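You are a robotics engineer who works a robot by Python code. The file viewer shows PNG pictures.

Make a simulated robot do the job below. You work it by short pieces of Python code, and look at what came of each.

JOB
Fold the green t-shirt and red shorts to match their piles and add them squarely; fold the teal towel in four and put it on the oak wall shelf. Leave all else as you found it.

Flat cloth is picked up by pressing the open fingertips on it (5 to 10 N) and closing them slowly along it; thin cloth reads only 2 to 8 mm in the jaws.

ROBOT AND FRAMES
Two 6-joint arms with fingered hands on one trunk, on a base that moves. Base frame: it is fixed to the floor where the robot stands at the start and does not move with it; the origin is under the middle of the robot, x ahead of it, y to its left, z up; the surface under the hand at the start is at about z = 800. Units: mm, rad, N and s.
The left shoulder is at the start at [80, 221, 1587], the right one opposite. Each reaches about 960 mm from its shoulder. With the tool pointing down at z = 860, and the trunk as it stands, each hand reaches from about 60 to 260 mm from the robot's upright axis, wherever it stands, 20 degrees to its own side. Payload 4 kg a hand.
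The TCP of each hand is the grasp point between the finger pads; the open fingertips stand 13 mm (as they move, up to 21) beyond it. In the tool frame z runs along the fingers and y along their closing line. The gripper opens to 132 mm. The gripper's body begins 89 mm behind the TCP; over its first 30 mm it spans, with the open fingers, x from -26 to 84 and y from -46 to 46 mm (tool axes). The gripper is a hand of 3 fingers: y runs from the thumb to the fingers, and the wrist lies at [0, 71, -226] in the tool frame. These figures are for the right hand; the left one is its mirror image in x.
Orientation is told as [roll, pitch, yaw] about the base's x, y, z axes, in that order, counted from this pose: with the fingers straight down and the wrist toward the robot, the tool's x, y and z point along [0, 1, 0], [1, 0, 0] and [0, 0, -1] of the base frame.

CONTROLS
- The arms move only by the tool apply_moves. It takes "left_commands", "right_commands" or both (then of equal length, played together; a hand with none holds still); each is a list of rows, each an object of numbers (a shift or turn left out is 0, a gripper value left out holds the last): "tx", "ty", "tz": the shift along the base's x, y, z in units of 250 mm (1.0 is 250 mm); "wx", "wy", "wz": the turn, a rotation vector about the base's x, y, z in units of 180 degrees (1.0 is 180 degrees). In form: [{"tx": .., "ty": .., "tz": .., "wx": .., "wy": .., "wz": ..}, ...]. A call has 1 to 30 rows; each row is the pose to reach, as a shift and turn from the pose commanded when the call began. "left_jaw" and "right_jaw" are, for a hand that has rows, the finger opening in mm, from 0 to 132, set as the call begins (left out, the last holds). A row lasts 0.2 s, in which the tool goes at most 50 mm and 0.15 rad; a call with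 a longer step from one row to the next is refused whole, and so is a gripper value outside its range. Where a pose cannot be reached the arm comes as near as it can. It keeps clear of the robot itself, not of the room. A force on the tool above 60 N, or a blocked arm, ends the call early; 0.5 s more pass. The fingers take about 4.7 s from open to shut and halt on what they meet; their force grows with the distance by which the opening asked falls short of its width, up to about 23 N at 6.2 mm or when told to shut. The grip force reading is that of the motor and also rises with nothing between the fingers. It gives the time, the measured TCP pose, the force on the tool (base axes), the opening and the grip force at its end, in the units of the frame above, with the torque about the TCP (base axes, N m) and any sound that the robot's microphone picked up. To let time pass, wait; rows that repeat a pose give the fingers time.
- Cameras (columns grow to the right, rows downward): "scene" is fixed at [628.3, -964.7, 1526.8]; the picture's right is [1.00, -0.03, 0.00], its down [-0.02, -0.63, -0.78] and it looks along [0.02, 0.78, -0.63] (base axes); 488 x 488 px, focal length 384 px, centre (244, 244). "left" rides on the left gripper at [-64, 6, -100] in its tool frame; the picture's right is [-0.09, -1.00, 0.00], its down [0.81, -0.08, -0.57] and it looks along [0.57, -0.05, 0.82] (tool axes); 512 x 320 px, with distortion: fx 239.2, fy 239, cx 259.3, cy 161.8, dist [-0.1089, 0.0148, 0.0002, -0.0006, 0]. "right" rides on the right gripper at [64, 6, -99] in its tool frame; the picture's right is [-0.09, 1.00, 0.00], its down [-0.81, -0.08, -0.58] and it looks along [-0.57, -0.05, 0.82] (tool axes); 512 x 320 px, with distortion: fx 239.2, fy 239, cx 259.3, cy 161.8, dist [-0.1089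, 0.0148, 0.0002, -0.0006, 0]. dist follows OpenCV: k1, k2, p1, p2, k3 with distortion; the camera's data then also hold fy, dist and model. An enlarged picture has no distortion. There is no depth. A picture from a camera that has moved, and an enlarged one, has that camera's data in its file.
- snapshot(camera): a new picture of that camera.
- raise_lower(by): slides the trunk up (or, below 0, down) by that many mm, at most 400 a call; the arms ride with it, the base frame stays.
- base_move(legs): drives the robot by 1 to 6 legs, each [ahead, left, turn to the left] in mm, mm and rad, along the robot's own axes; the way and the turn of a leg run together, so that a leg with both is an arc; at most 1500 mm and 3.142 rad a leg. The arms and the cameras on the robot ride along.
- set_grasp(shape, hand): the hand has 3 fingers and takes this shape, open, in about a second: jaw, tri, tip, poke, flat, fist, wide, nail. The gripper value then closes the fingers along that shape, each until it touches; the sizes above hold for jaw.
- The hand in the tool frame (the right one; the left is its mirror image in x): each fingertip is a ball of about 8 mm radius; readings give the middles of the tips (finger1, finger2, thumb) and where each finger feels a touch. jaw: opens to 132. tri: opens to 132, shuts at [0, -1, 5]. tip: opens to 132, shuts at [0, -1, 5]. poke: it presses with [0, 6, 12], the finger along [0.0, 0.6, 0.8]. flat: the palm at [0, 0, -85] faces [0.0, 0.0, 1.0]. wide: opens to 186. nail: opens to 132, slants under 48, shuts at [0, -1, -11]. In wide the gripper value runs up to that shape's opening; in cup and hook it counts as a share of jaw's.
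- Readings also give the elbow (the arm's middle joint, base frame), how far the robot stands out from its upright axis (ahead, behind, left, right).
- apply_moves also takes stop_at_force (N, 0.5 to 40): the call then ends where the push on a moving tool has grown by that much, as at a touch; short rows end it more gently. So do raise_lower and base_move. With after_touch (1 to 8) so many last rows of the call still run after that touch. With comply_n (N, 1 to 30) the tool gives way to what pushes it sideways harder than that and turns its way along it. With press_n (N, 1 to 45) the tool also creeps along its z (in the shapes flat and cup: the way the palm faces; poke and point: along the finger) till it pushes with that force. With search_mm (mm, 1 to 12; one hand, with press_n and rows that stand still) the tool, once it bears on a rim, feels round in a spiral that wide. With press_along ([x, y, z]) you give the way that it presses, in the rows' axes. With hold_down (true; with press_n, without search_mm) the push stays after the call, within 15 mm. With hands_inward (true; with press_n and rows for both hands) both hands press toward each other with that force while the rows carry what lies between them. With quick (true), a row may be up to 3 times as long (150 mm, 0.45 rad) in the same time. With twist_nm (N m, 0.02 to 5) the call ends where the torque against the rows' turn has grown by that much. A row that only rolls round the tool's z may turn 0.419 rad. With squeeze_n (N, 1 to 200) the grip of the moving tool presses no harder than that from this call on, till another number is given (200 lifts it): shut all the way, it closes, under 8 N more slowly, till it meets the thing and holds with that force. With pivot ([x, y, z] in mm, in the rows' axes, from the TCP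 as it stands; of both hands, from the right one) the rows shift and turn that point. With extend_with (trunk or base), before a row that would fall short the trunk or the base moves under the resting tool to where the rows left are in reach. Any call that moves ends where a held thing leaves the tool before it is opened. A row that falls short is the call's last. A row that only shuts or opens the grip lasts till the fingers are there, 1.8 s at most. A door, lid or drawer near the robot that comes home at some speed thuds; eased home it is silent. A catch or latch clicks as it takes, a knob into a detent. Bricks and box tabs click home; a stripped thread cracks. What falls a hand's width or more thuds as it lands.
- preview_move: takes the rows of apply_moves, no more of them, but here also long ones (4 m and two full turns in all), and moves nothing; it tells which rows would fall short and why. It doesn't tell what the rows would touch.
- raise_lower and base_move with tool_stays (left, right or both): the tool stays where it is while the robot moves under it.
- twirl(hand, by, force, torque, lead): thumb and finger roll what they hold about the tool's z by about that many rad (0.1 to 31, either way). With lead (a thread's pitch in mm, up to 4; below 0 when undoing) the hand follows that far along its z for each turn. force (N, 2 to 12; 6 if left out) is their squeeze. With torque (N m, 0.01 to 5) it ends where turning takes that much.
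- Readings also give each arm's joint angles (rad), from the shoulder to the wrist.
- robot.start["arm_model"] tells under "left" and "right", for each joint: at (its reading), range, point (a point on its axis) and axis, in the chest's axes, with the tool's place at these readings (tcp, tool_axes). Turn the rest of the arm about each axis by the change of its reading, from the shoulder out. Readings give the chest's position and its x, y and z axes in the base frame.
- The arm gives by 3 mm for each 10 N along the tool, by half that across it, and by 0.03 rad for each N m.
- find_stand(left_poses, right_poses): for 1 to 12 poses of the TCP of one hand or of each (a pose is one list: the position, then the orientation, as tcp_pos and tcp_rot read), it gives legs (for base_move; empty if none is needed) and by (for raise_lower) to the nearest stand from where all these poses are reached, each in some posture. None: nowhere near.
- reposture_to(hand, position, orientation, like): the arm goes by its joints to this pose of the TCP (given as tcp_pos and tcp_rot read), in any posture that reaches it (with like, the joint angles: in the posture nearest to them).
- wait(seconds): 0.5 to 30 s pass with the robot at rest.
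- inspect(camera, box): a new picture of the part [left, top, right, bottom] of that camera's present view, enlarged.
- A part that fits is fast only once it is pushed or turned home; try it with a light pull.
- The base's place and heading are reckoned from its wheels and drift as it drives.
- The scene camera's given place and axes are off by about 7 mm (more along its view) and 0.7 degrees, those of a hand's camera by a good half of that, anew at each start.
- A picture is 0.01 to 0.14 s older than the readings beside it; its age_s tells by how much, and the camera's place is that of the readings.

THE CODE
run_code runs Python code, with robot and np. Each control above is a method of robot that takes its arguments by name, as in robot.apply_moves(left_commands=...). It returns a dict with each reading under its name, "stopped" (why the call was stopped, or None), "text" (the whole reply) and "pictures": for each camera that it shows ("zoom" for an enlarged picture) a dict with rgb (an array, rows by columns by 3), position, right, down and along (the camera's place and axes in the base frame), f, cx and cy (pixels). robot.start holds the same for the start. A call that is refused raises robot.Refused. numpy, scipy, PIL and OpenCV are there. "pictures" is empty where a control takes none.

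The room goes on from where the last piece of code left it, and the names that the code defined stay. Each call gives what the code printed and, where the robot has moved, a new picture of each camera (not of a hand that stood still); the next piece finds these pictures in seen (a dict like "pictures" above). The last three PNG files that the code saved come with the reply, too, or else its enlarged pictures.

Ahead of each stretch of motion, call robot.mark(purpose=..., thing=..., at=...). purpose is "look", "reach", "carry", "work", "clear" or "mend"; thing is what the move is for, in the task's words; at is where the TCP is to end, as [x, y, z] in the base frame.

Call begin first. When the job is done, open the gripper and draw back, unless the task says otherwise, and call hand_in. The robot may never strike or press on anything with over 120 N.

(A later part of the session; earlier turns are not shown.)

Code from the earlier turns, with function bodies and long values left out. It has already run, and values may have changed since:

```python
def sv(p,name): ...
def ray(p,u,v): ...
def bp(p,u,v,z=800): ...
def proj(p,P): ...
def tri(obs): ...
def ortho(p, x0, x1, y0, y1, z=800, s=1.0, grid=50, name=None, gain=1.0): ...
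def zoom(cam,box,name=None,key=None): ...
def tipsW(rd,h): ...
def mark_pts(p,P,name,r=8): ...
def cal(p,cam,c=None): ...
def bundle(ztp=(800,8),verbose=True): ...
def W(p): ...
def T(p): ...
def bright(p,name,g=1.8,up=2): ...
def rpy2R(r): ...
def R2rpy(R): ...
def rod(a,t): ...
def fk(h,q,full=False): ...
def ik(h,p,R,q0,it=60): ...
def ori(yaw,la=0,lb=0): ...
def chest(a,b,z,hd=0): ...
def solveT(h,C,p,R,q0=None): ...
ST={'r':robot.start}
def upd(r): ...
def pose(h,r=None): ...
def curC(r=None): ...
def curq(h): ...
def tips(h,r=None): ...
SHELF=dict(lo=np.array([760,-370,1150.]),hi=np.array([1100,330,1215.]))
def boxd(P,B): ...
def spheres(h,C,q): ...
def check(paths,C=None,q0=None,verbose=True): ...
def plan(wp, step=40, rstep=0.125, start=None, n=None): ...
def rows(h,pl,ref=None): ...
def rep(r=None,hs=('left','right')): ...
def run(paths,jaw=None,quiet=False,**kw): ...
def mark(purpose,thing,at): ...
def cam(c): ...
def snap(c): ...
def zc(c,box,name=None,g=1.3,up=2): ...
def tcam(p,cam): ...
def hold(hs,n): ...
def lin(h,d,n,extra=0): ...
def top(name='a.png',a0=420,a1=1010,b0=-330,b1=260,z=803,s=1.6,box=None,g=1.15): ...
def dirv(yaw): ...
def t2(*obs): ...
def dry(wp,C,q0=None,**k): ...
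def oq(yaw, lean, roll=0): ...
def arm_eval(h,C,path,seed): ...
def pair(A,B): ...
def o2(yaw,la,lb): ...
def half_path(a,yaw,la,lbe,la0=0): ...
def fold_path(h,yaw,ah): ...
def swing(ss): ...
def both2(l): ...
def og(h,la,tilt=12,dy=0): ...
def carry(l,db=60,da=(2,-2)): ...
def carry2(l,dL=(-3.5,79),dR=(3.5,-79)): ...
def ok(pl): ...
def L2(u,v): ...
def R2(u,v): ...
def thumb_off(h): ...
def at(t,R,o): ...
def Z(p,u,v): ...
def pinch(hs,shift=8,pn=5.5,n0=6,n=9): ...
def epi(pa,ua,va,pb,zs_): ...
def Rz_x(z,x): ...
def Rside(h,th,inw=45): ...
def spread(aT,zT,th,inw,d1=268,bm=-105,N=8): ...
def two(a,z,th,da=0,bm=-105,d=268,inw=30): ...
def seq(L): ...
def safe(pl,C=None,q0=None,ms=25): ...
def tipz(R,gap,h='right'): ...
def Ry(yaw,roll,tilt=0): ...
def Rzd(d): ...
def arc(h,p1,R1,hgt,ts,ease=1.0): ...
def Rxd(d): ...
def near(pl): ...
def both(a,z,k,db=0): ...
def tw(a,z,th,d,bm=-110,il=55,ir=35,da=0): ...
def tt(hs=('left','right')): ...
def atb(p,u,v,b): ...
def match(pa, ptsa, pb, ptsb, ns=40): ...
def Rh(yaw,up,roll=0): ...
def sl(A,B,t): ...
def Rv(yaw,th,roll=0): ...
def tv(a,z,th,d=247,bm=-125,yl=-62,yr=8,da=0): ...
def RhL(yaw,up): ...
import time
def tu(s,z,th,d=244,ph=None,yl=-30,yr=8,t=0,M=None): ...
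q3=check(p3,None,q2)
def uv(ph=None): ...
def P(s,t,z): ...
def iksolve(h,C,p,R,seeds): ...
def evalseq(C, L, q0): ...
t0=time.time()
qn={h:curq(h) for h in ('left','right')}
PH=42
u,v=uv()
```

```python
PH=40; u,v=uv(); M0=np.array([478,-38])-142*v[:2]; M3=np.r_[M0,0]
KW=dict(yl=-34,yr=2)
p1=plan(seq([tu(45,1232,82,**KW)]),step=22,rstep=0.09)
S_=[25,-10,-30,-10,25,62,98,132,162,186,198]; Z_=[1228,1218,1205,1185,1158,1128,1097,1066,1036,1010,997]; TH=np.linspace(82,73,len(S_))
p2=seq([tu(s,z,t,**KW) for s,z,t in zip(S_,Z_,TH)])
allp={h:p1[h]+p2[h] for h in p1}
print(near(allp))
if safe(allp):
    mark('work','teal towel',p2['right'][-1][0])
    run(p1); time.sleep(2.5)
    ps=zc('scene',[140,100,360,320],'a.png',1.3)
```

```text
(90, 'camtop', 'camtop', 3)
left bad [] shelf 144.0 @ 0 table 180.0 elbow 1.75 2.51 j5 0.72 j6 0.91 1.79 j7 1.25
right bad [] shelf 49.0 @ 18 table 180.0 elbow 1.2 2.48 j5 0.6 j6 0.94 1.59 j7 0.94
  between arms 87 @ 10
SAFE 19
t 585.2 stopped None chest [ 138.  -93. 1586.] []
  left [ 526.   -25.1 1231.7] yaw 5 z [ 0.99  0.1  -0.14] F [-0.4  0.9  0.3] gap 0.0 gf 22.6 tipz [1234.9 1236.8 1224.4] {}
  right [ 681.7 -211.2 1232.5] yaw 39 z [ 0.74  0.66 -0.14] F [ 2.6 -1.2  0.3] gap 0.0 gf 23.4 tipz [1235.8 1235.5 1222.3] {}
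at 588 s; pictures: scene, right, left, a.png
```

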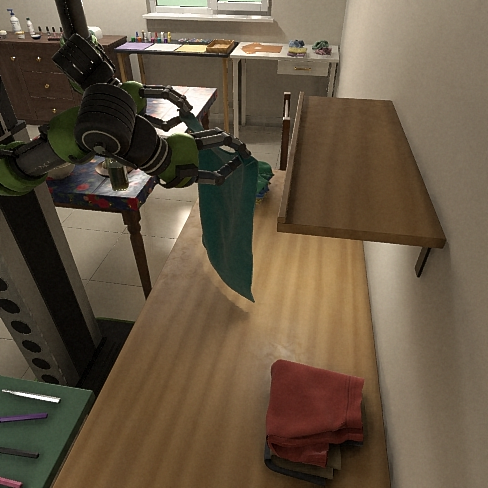

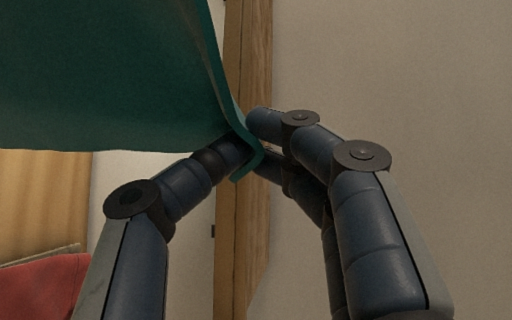

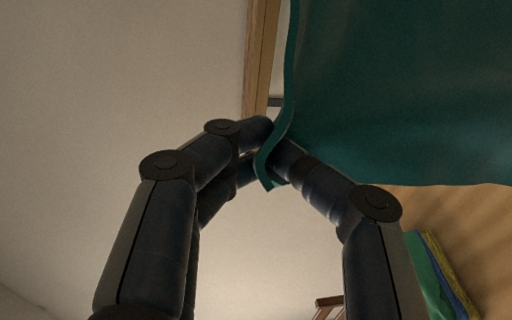

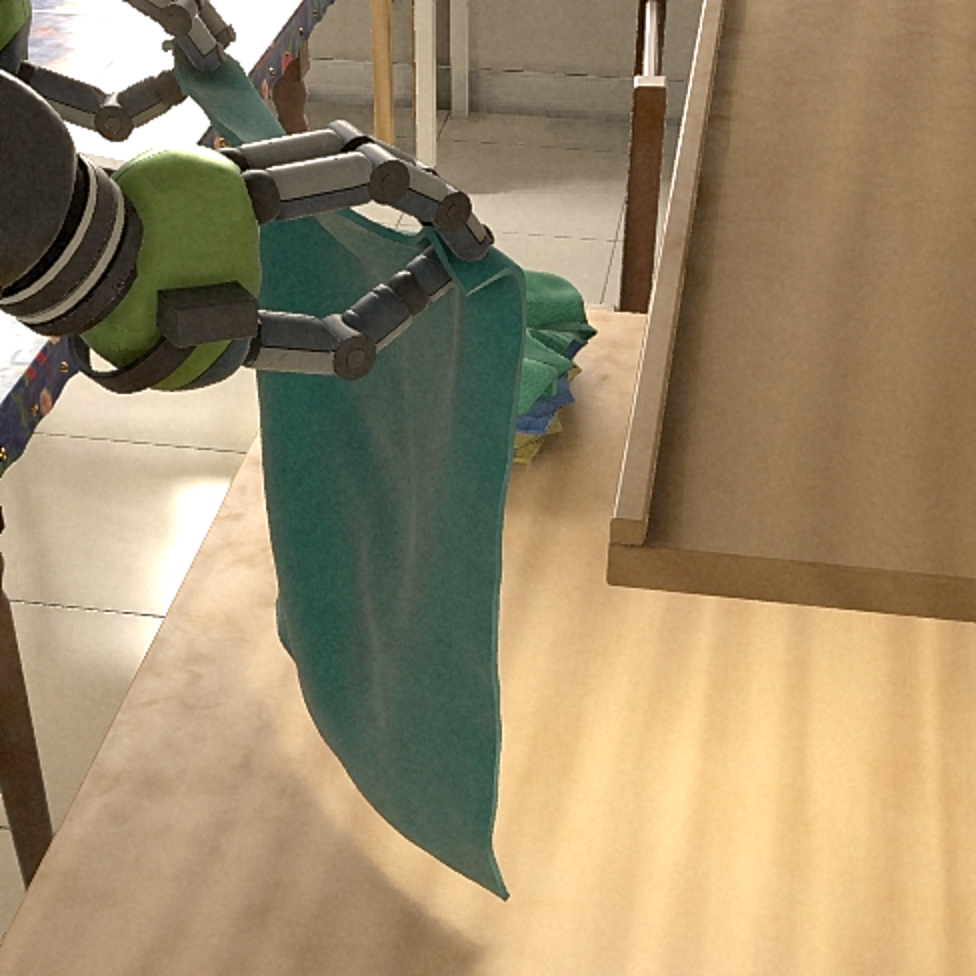

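```python
if safe(p2):
    run(p2); tt()
    ps=zc('scene',[150,170,320,340],'a.png',1.3)
```

```text
left bad [] shelf 194.0 @ 8 table 180.0 elbow 1.75 2.4 j5 0.72 j6 0.91 1.79 j7 1.25
right bad [] shelf 49.0 @ 10 table 180.0 elbow 1.2 2.24 j5 0.6 j6 0.94 1.59 j7 0.94
  between arms 87 @ 2
SAFE 11
t 590.9 stopped None chest [ 139.  -92. 1586.] []
  left [641.4  74.5 996.8] yaw 5 z [ 0.95  0.1  -0.29] F [-1.4  1.4  0.7] gap 0.0 gf 22.7 tipz [ 998.9 1000.9  989.1] {}
  right [ 799.6 -112.7  996.6] yaw 43 z [ 0.71  0.64 -0.29] F [ 2.3 -1.5  0. ] gap 0.0 gf 22.7 tipz [998.6 998.5 986. ] {}
left tips tool [[-12.0, 4.0, 5.5], [12.1, 5.9, 5.6], [-0.7, -6.8, 4.0]]
right tips tool [[11.4, 4.2, 6.6], [-11.7, 4.0, 6.6], [0.0, -9.6, 4.7]]
at 591 s; pictures: scene, right, left, a.png
```

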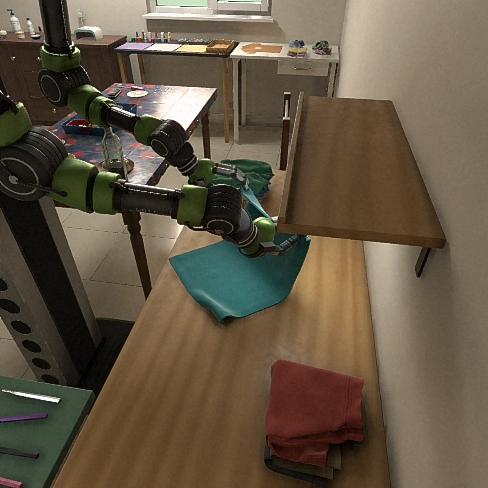

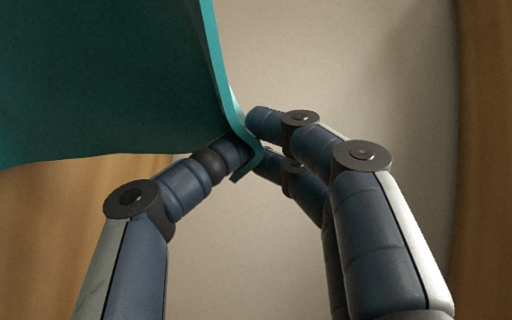

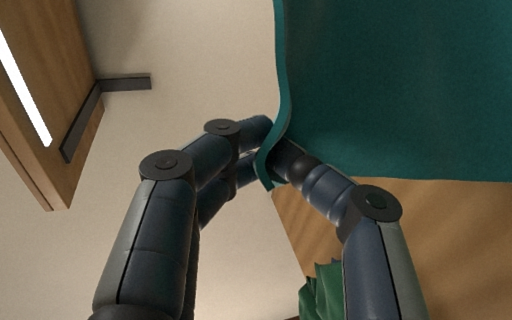

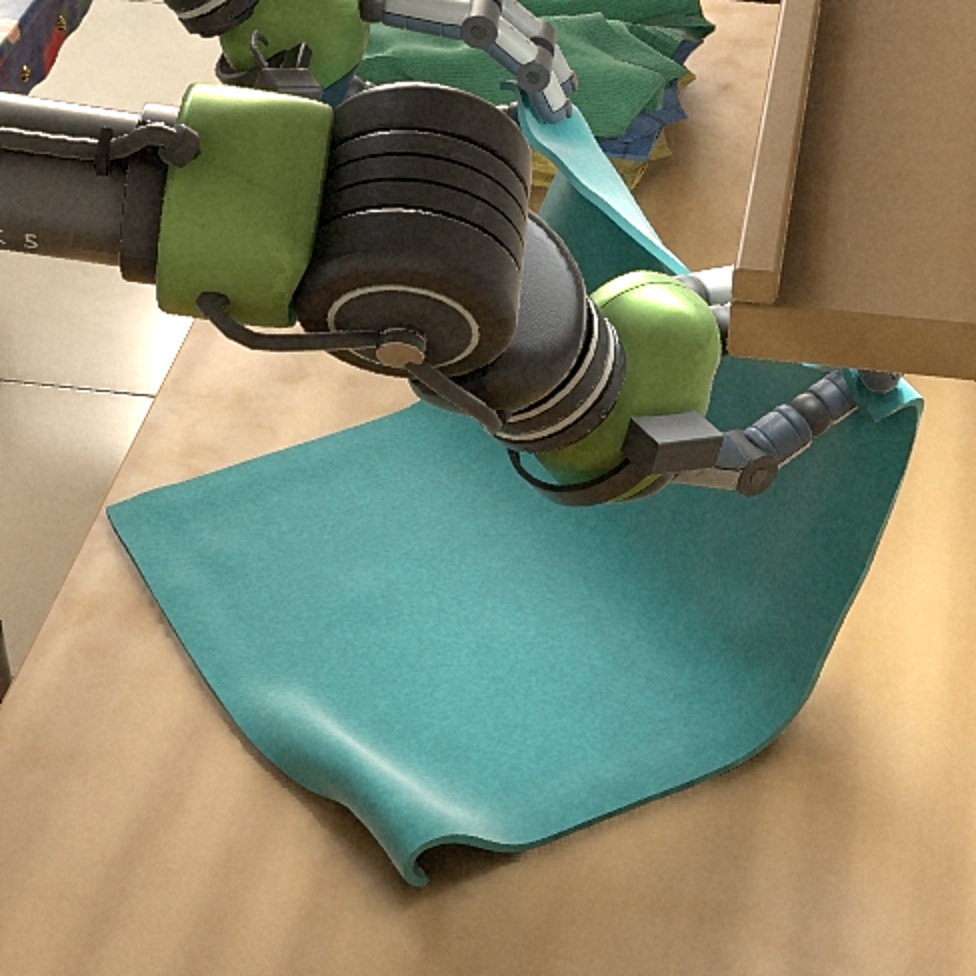

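```python
ps=zc('scene',[150,170,320,340]); ortho(ps,420,860,-320,120,z=803,s=2,name='a.png',gain=1.2)
def st_(X): d=np.array(X)-M3; return np.round([d@u,d@v,X[2]],0)
for nm,(x,y,z) in {'D':(107,510,804),'mid':(262,752,803),'C':(415,885,801),'side1':(530,848,803),'side2':(720,772,803),'left side':(420,403,803)}.items():
    X=bp(ps,x/2,y/2,z); print(nm,X.round(),st_(X))
pc=zc('scene',[200,295,245,335],'b.png',1.3)
```

```text
D [441. -37. 804.] [-27. 166. 804.]
mid [ 561. -183.  803.] [-30. -22. 803.]
C [ 643. -244.  801.] [  -6. -122.  801.]
side1 [ 688. -218.  803.] [  45. -130.  803.]
side2 [ 763. -162.  803.] [ 138. -136.  803.]
left side [578.  75. 803.] [149. 164. 803.]
at 592 s; pictures: a.png, b.png
```

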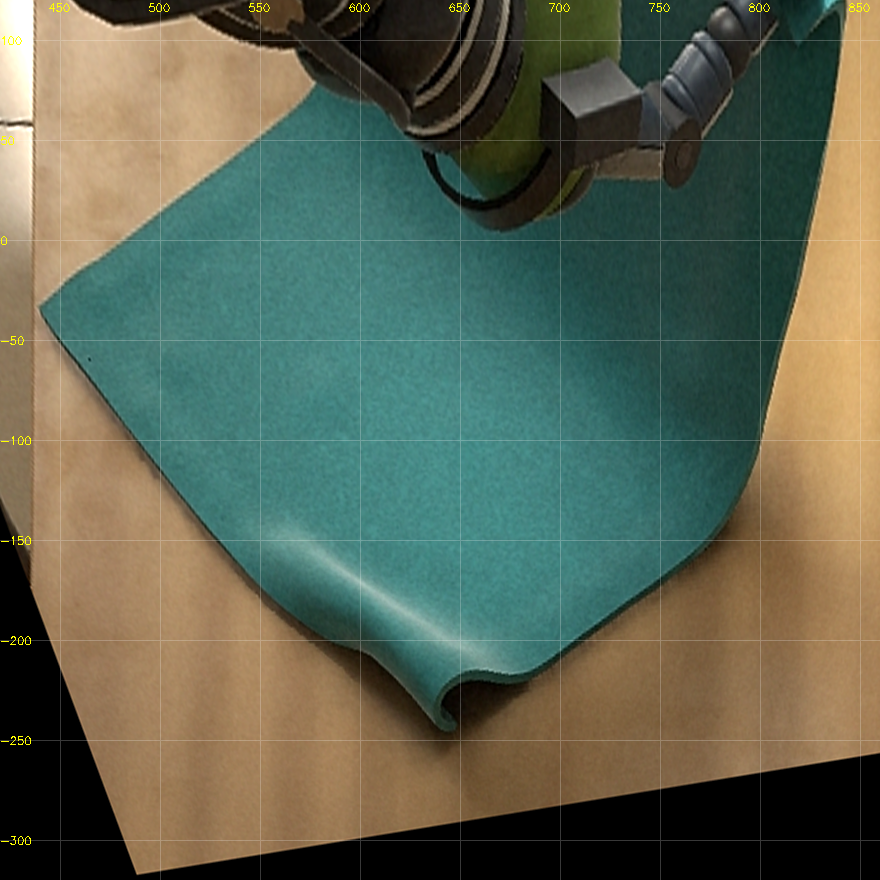

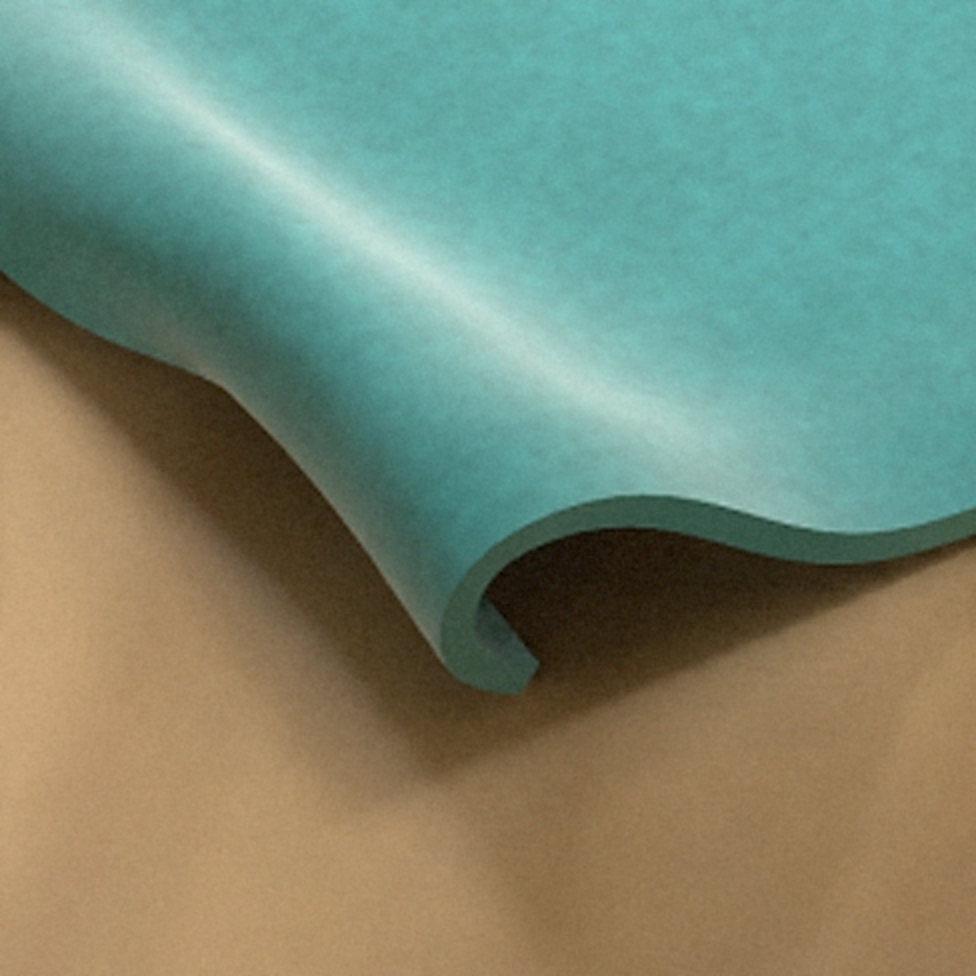

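```python
pl=plan(seq([tu(250,990,82,**KW)]),step=18)
if safe(pl):
    run(pl)
    ps=zc('scene',[150,170,330,340]); ortho(ps,420,860,-320,120,z=803,s=2,name='a.png',gain=1.2)
    pc=zc('scene',[210,285,255,325],'b.png',1.3)
```

```text
left bad [] shelf 188.0 @ 4 table 156.0 elbow 1.58 1.73 j5 0.32 j6 0.63 0.87 j7 0.53
right bad [] shelf 47.0 @ 1 table 156.0 elbow 0.86 1.16 j5 0.61 j6 0.65 0.9 j7 0.93
  between arms 129 @ 0
SAFE 5
t 593.5 stopped None chest [ 139.  -92. 1586.] []
  left [682.5 107.4 990.4] yaw 8 z [ 0.99  0.1  -0.14] F [-1.2  0.4  0.9] gap 0.0 gf 23.1 tipz [993.6 995.4 983.1] {}
  right [839.5 -80.3 989.5] yaw 43 z [ 0.74  0.66 -0.14] F [ 2.6 -1.4  0.2] gap 0.0 gf 23.2 tipz [992.7 992.6 979.3] {}
at 594 s; pictures: scene, right, left, a.png, b.png
```

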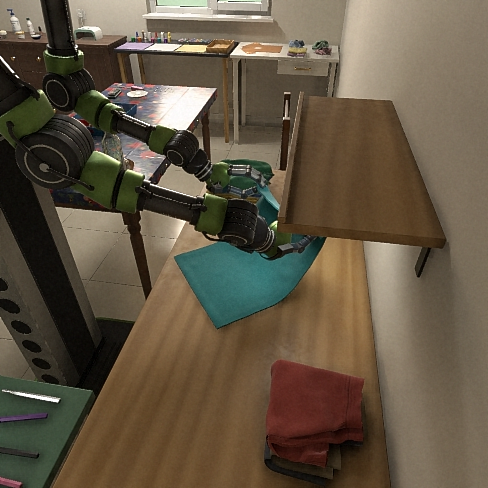

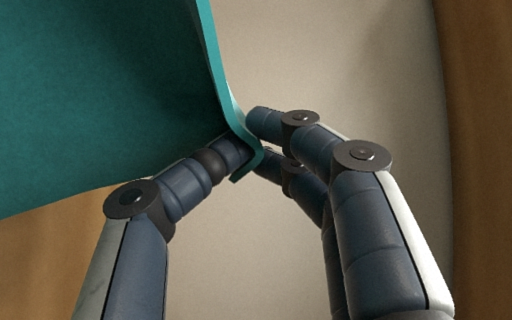

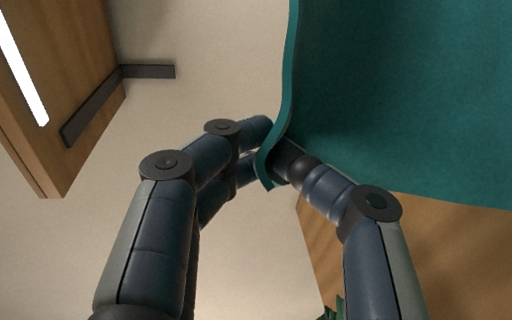

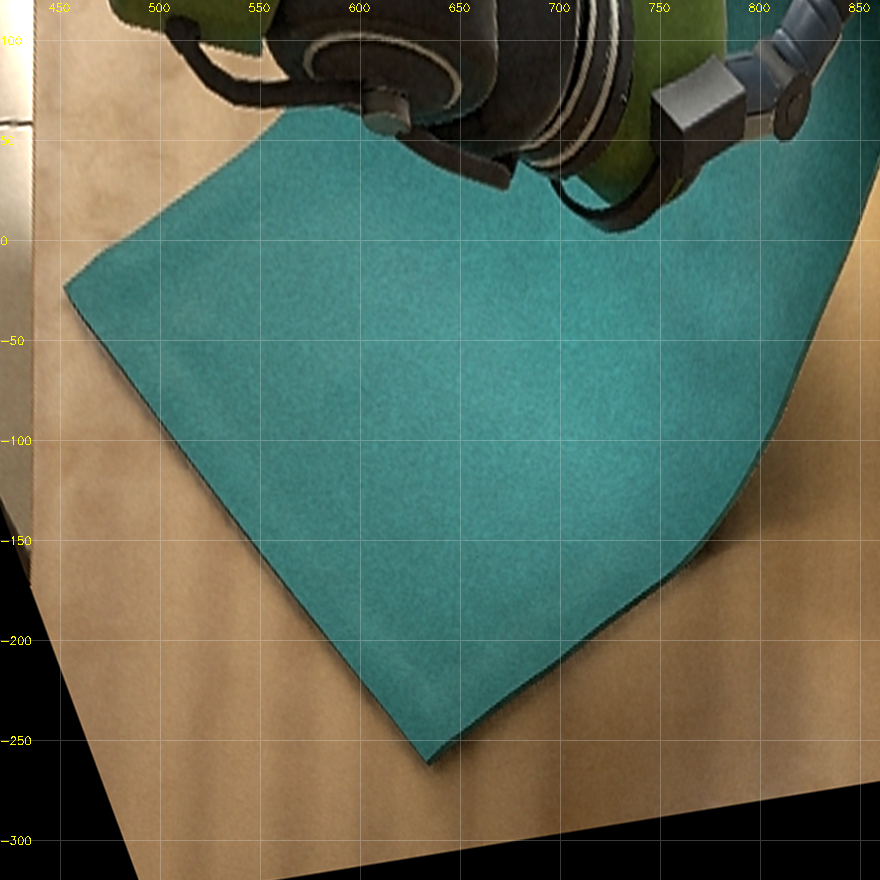

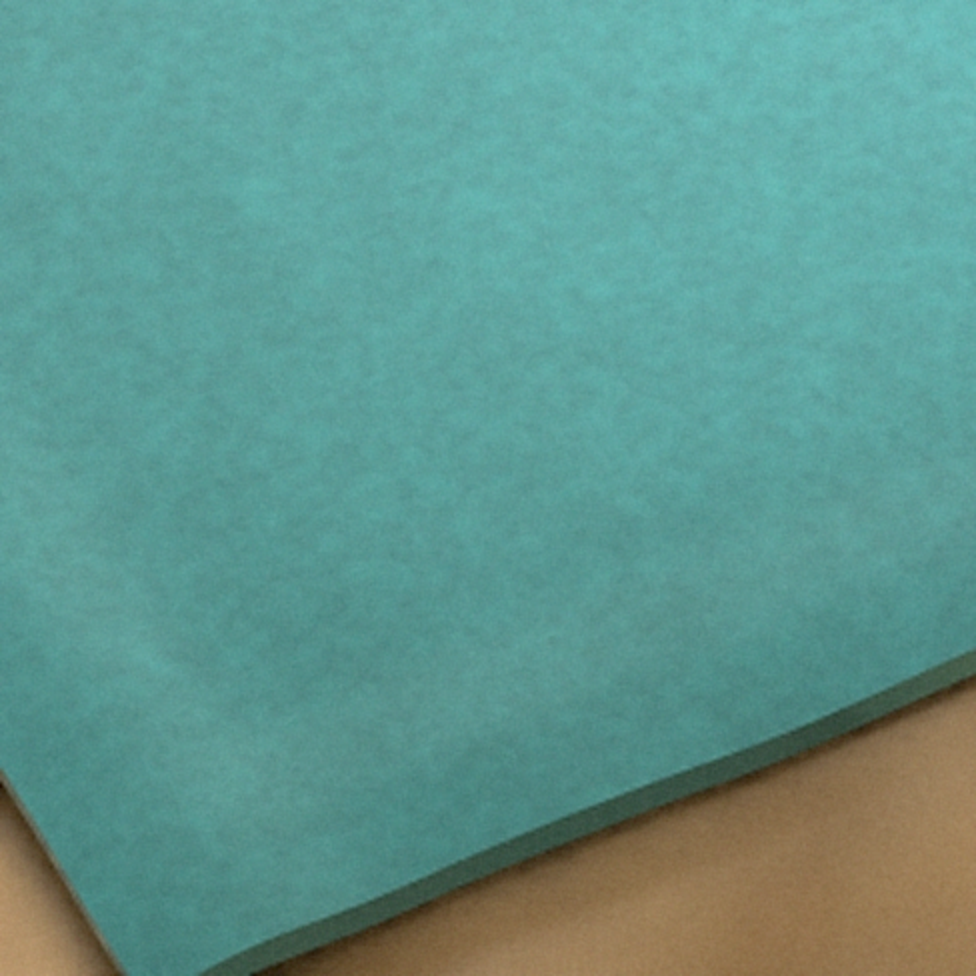

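```python
PH=37.5; u,v=uv(); M0=np.array([544,-142.5]); M3=np.r_[M0,0]
KW=dict(yl=-32,yr=4)
L=[tu(185,988,74,d=246,t=-7,**KW),tu(110,958,66,d=248,t=-5,**KW),tu(58,905,60,d=250,t=-4,**KW),tu(30,850,55,d=252,t=-3,**KW)]
pl=plan(seq(L),step=24)
print(near(pl))
if safe(pl):
    mark('work','teal towel',pl['right'][-1][0])
    run(pl)
    ps=zc('scene',[150,170,330,340],'s.png',1.3); ortho(ps,420,860,-320,120,z=803,s=2,name='a.png',gain=1.2)
```

```text
(96, 'camtop', 'camtop', 13)
left bad [] shelf 192.0 @ 0 table 64.0 elbow 1.44 1.77 j5 0.36 j6 0.66 1.06 j7 1.12
right bad [] shelf 54.0 @ 0 table 64.0 elbow 0.95 1.42 j5 0.56 j6 0.69 1.07 j7 0.89
  between arms 125 @ 14
SAFE 15
t 597.3 stopped None chest [ 138.  -93. 1586.] []
  left [493.1 -27.5 850.1] yaw 6 z [ 0.82  0.08 -0.57] F [0.1 0.2 0.6] gap 0.0 gf 22.7 tipz [850.2 851.7 842.2] {}
  right [ 645.7 -226.2  850.4] yaw 41 z [ 0.61  0.55 -0.57] F [1.2 0.1 0.7] gap 0.0 gf 23.1 tipz [850.1 848.8 839.8] {}
at 597 s; pictures: scene, right, left, s.png, a.png
```

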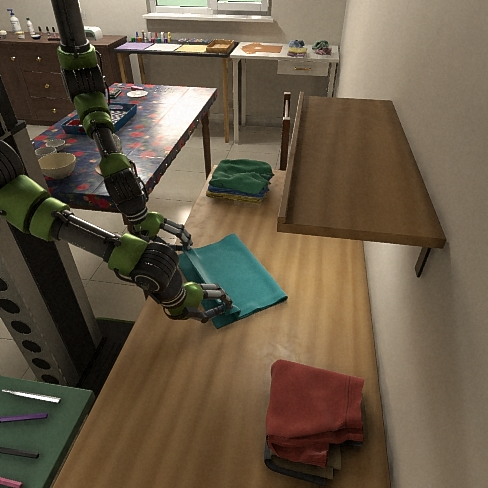

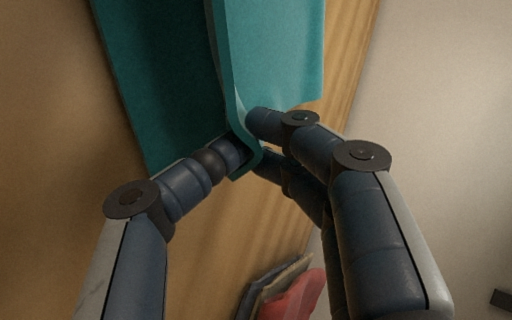

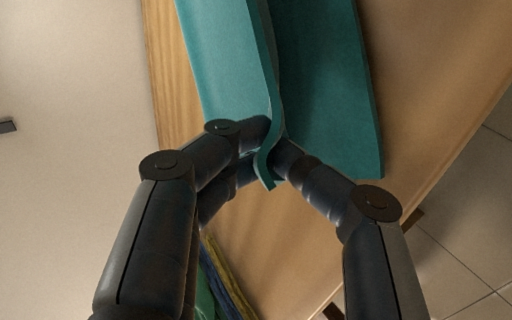

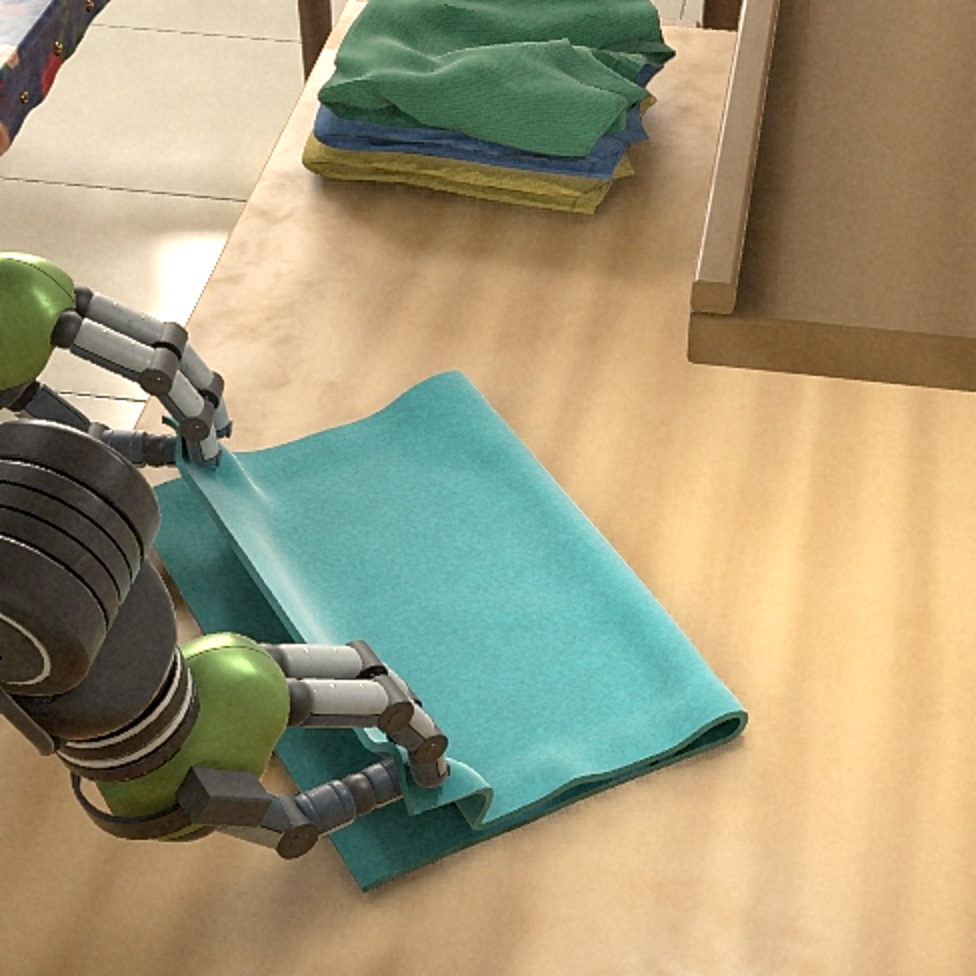

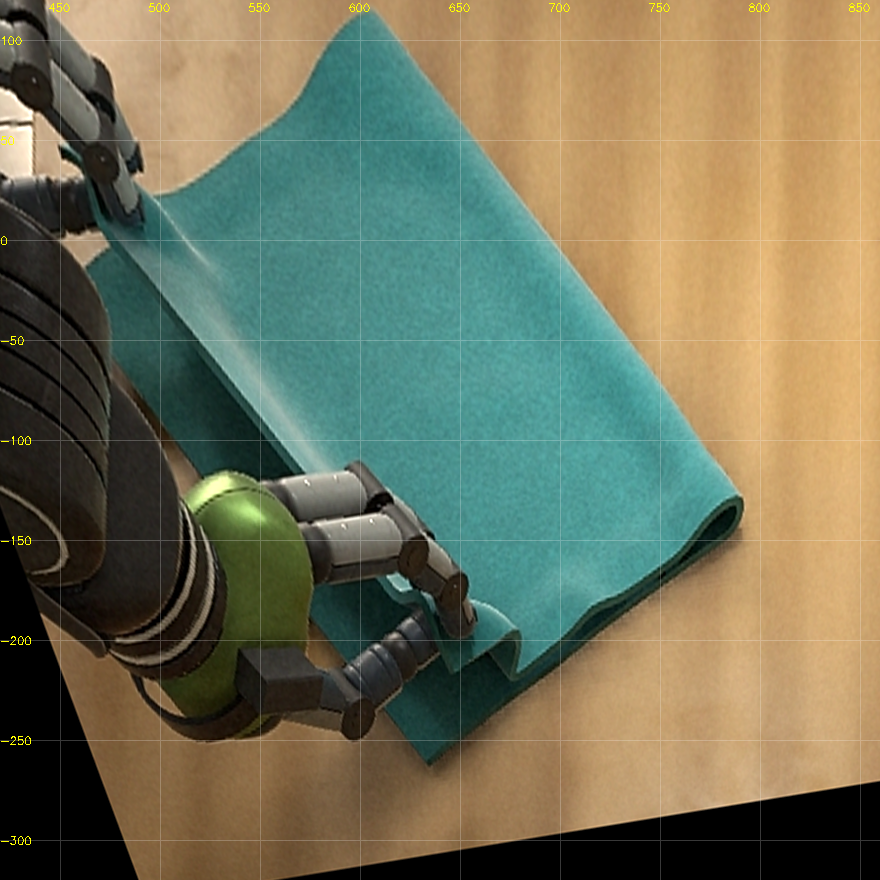

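```python
La=[tu(62,900,60,d=250,t=-4,**KW),tu(130,955,68,d=250,t=-5,**KW),tu(228,972,76,d=250,t=-6,**KW)]
Lb=[tu(180,968,72,d=250,t=-5,**KW),tu(108,940,65,d=252,t=-4,**KW),tu(52,890,59,d=253,t=-3,**KW),tu(22,848,55,d=254,t=-3,**KW)]
pa=plan(seq(La),step=32); pb=plan(seq(Lb),step=26,start={h:pa[h][-1] for h in pa})
pl={h:pa[h]+pb[h] for h in pa}
if safe(pl):
    mark('mend','teal towel',pl['right'][-1][0])
    run(pl)
    ps=zc('scene',[150,190,310,350],'s.png',1.3); ortho(ps,420,860,-320,120,z=803,s=2,name='a.png',gain=1.2)
```

```text
left bad [] shelf 217.0 @ 9 table 62.0 elbow 1.43 1.72 j5 0.36 j6 0.74 1.04 j7 1.16
right bad [] shelf 68.0 @ 9 table 62.0 elbow 1.03 1.37 j5 0.47 j6 0.78 1.04 j7 0.89
  between arms 124 @ 0
SAFE 22
t 602.2 stopped None chest [ 138.  -93. 1586.] []
  left [486.5 -30.6 847.8] yaw 6 z [ 0.82  0.08 -0.57] F [ 0.9 -0.6  0.2] gap 0.0 gf 22.8 tipz [848.  849.4 839.9] {}
  right [ 640.6 -231.7  848.1] yaw 42 z [ 0.62  0.54 -0.57] F [0.3 1.  0.3] gap 0.0 gf 22.8 tipz [847.7 846.6 837.5] {}
at 602 s; pictures: scene, right, left, s.png, a.png
```

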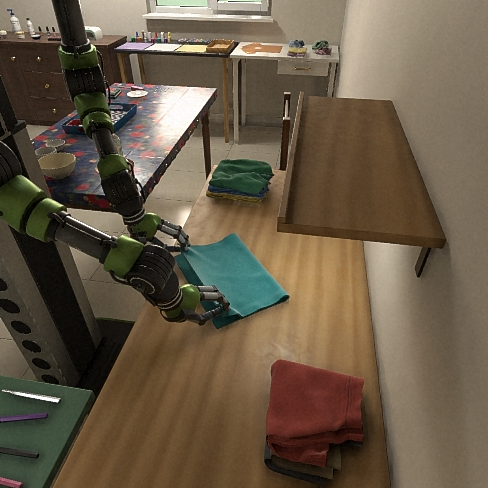

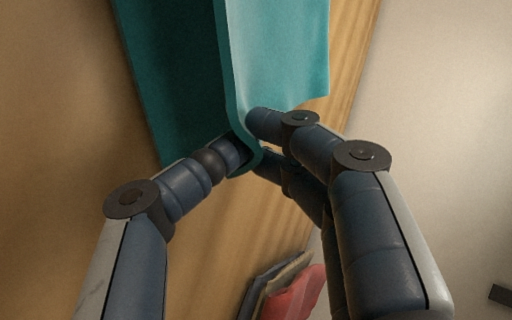

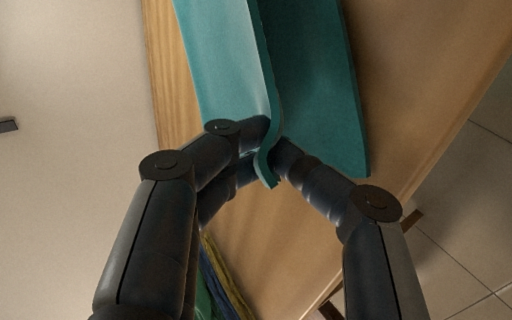

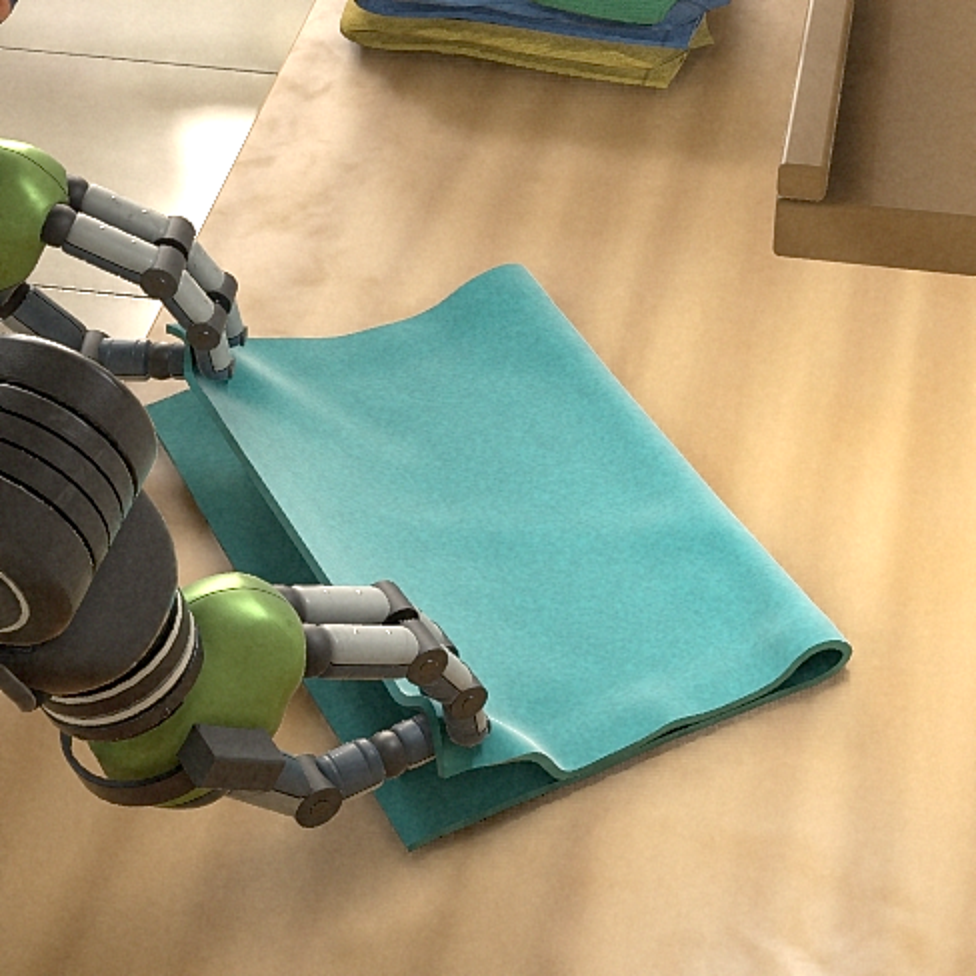

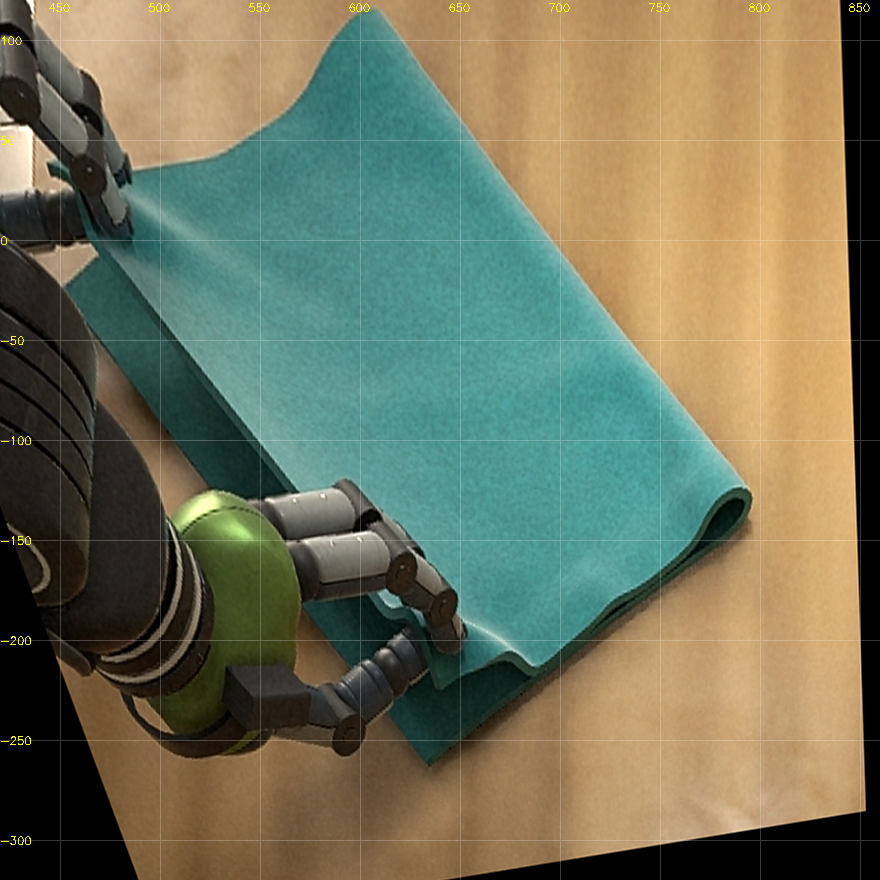

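```python
pr=snap('right');L_=snap('left')
B=tri([Z(ps,441,776),(pr,229,177)])[0]; A=tri([Z(ps,168,327),(L_,274,187)])[0]
print('A',A,st_(A),'B',B,st_(B))
for nm,X in {'D scene':bp(ps,148/2,405/2,804),'D left':bp(L_,368,177,804),'C scene':bp(ps,410/2,848/2,804),'CD right':bp(pr,163,165,804),'CD right2':bp(pr,115,5,804),'CD left':bp(L_,340,5,804)}.items(): print(nm,X.round(),st_(X))
print(tri([Z(ps,148,405),(L_,368,177)]))
for h in ('left','right'): print(st_(pose(h)[0]))
```

```text
A [470.3 -26.5 854.9] [ 12. 137. 855.] B [ 645.1 -249.3  832.8] [  15. -146.  833.]
D scene [454. -24. 804.] [  1. 149. 804.]
D left [452. -28. 804.] [ -3. 147. 804.]
C scene [ 635. -262.  804.] [  -1. -150.  804.]
CD right [ 623. -254.  804.] [  -5. -137.  804.]
CD right2 [ 576. -196.  804.] [ -7. -61. 804.]
CD left [504. -99. 804.] [ -5.  58. 804.]
(array([453.4, -25.7, 803.7]), [1.7, 1.7])
[ 23. 124. 848.]
[  22. -130.  848.]
at 602 s; pictures: none, as the robot has not moved
```

```python
print(ST['r']['text'][-1500:])
e0=tu(14,823,52,d=257,t=-1,**KW)
e1={h:(e0[h][0]+[-56,0,0],Rv(PH+(KW['yl'] if h=='left' else KW['yr']),46)) for h in e0}
pl=plan(seq([e0,e1])); safe(pl)
D1=np.array([452-56,-27,803.]); Lf1=D1+u*205
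for thr,yr_ in [(45,15),(50,20),(45,0)]:
  for thl in (45,55):
    g={'right':(D1+[28,0,3],Rv(yr_,thr)),'left':(Lf1-u*20-v*18+[0,0,20],Rv(-62,thl))}
    pp=plan(seq([g]),step=48,rstep=.14); print(thr,yr_,thl,evalseq(curC(),[g],qn),ok(pp))
```

```text
t: 602.2
left_tcp_pos: [472.6, -119.6, 847.8]
left_tcp_rot: [-0.004, -0.967, -0.084]
left_wrist_force: [0.8, -0.8, 0.2]
left_torque: [-0.27, -0.05, -0.21]
left_finger_gap: 0.0
left_gripper_force: 22.8
left_shape: jaw
left_fingertips: [[-12.0, 4.0, 5.5], [12.1, 5.9, 5.6], [-0.7, -6.8, 4.0]]
left_joint angles: [-0.951, -0.307, 0.0, 1.429, -0.276, -0.998, 1.175]
left_elbow: [201.0, 157.0, 1217.0]
right_tcp_pos: [587.0, -345.6, 848.1]
right_tcp_rot: [-0.007, -0.965, 0.546]
right_wrist_force: [0.5, 0.9, 0.3]
right_torque: [0.14, 0.19, 0.19]
right_finger_gap: 0.0
right_gripper_force: 22.8
right_shape: jaw
right_fingertips: [[11.4, 4.2, 6.6], [-12.3, 2.6, 6.4], [0.0, -9.6, 4.7]]
right_joint angles: [0.058, -0.061, 0.0, 1.213, 0.222, -0.965, -0.883]
right_elbow: [172.0, -351.0, 1209.0]
left joints allow a turn about the tool's z of: [4.887, -1.047]
right joints allow a turn about the tool's z of: [4.189, -1.222]
trunk travel left (down, up): [-839.0, 1.0]
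robot x, y, heading: [116.4, -116.5, -0.176]
stands out: [530.0, 290.0, 370.0, 300.0]
chest position: [118.6, -116.8, 1585.7]
chest axes: [[0.9849, -0.1734, -0.0011], [0.1734, 0.9849, 0.0002], [0.001, -0.0004, 1.0]]
left bad [] shelf 378.0 @ 0 table 45.0 elbow 1.35 1.44 j5 0.24 j6 0.97 1.06 j7 1.21
right bad [] shelf 209.0 @ 0 table 45.0 elbow 1.11 1.28 j5 0.2 j6 0.94 1.06 j7 0.88
  between arms 124 @ 3
SAFE 4
45 15 45 (np.float64(0.0), 229, 95, 79) True
45 15 55 (np.float64(0.0), 254, 96, 80) True
50 20 45 (np.float64(0.0), 229, 110, 87) True
50 20 55 (np.float64(0.0), 254, 110, 93) True
45 0 45 (np.float64(0.0), 229, 72, 54) True
45 0 55 (np.float64(0.0), 254, 72, 50) True
at 602 s; pictures: scene
```

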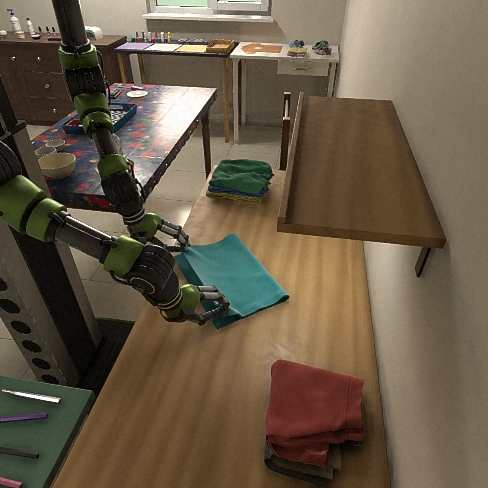

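```python
e0=tu(17,822,36,d=256,t=-1,**KW)
pl=plan(seq([e0]),step=12,rstep=0.1)
if safe(pl):
    mark('work','teal towel',e0['right'][0]+[-56,0,0])
    run(pl,quiet=True)
    run(hold(['left','right'],4),press_n=3.5,press_along=[0,0,-1])
    pl={h:[(pose(h)[0]+np.array([-x,0,0]),pose(h)[1]) for x in (6,16,28,40,50,56)] for h in ('left','right')}
    if safe(pl): run(pl)
    ps=zc('scene',[130,190,300,360],'s.png',1.3); ortho(ps,370,810,-320,120,z=803,s=2,name='a.png',gain=1.2)
```

```text
left bad [] shelf 312.0 @ 4 table 62.0 elbow 1.4 1.43 j5 0.21 j6 1.03 1.23 j7 1.1
right bad [] shelf 156.0 @ 4 table 63.0 elbow 1.1 1.2 j5 0.18 j6 1.0 1.22 j7 0.84
  between arms 114 @ 4
SAFE 5
t 605.0 stopped None chest [ 138.  -93. 1586.] []
  left [480.9 -32.5 821.8] yaw 5 z [ 0.58  0.05 -0.81] F [ 1.8 -1.9  2.4] gap 0.0 gf 23.4 tipz [821.2 820.7 814.6] {}
  right [ 635.8 -234.6  821.3] yaw 41 z [ 0.44  0.39 -0.81] F [-1.6  3.3  2.5] gap 0.0 gf 24.0 tipz [819.6 817.6 811.9] {}
left bad [] shelf 316.0 @ 0 table 63.0 elbow 1.41 1.47 j5 0.07 j6 1.2 1.23 j7 0.96
right bad [] shelf 161.0 @ 0 table 62.0 elbow 1.12 1.27 j5 0.04 j6 1.23 1.25 j7 0.63
  between arms 113 @ 0
SAFE 6
t 606.7 stopped None chest [ 137.  -93. 1586.] []
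  left [425.3 -32.1 822. ] yaw 5 z [ 0.58  0.06 -0.81] F [ 1.9 -2.2  1.1] gap 0.0 gf 22.9 tipz [821.4 820.9 814.8] {}
  right [ 580.7 -234.2  821.3] yaw 41 z [ 0.44  0.39 -0.81] F [-0.7  3.1  2.4] gap 0.0 gf 23.6 tipz [819.6 817.6 811.9] {}
at 607 s; pictures: scene, right, left, s.png, a.png
```

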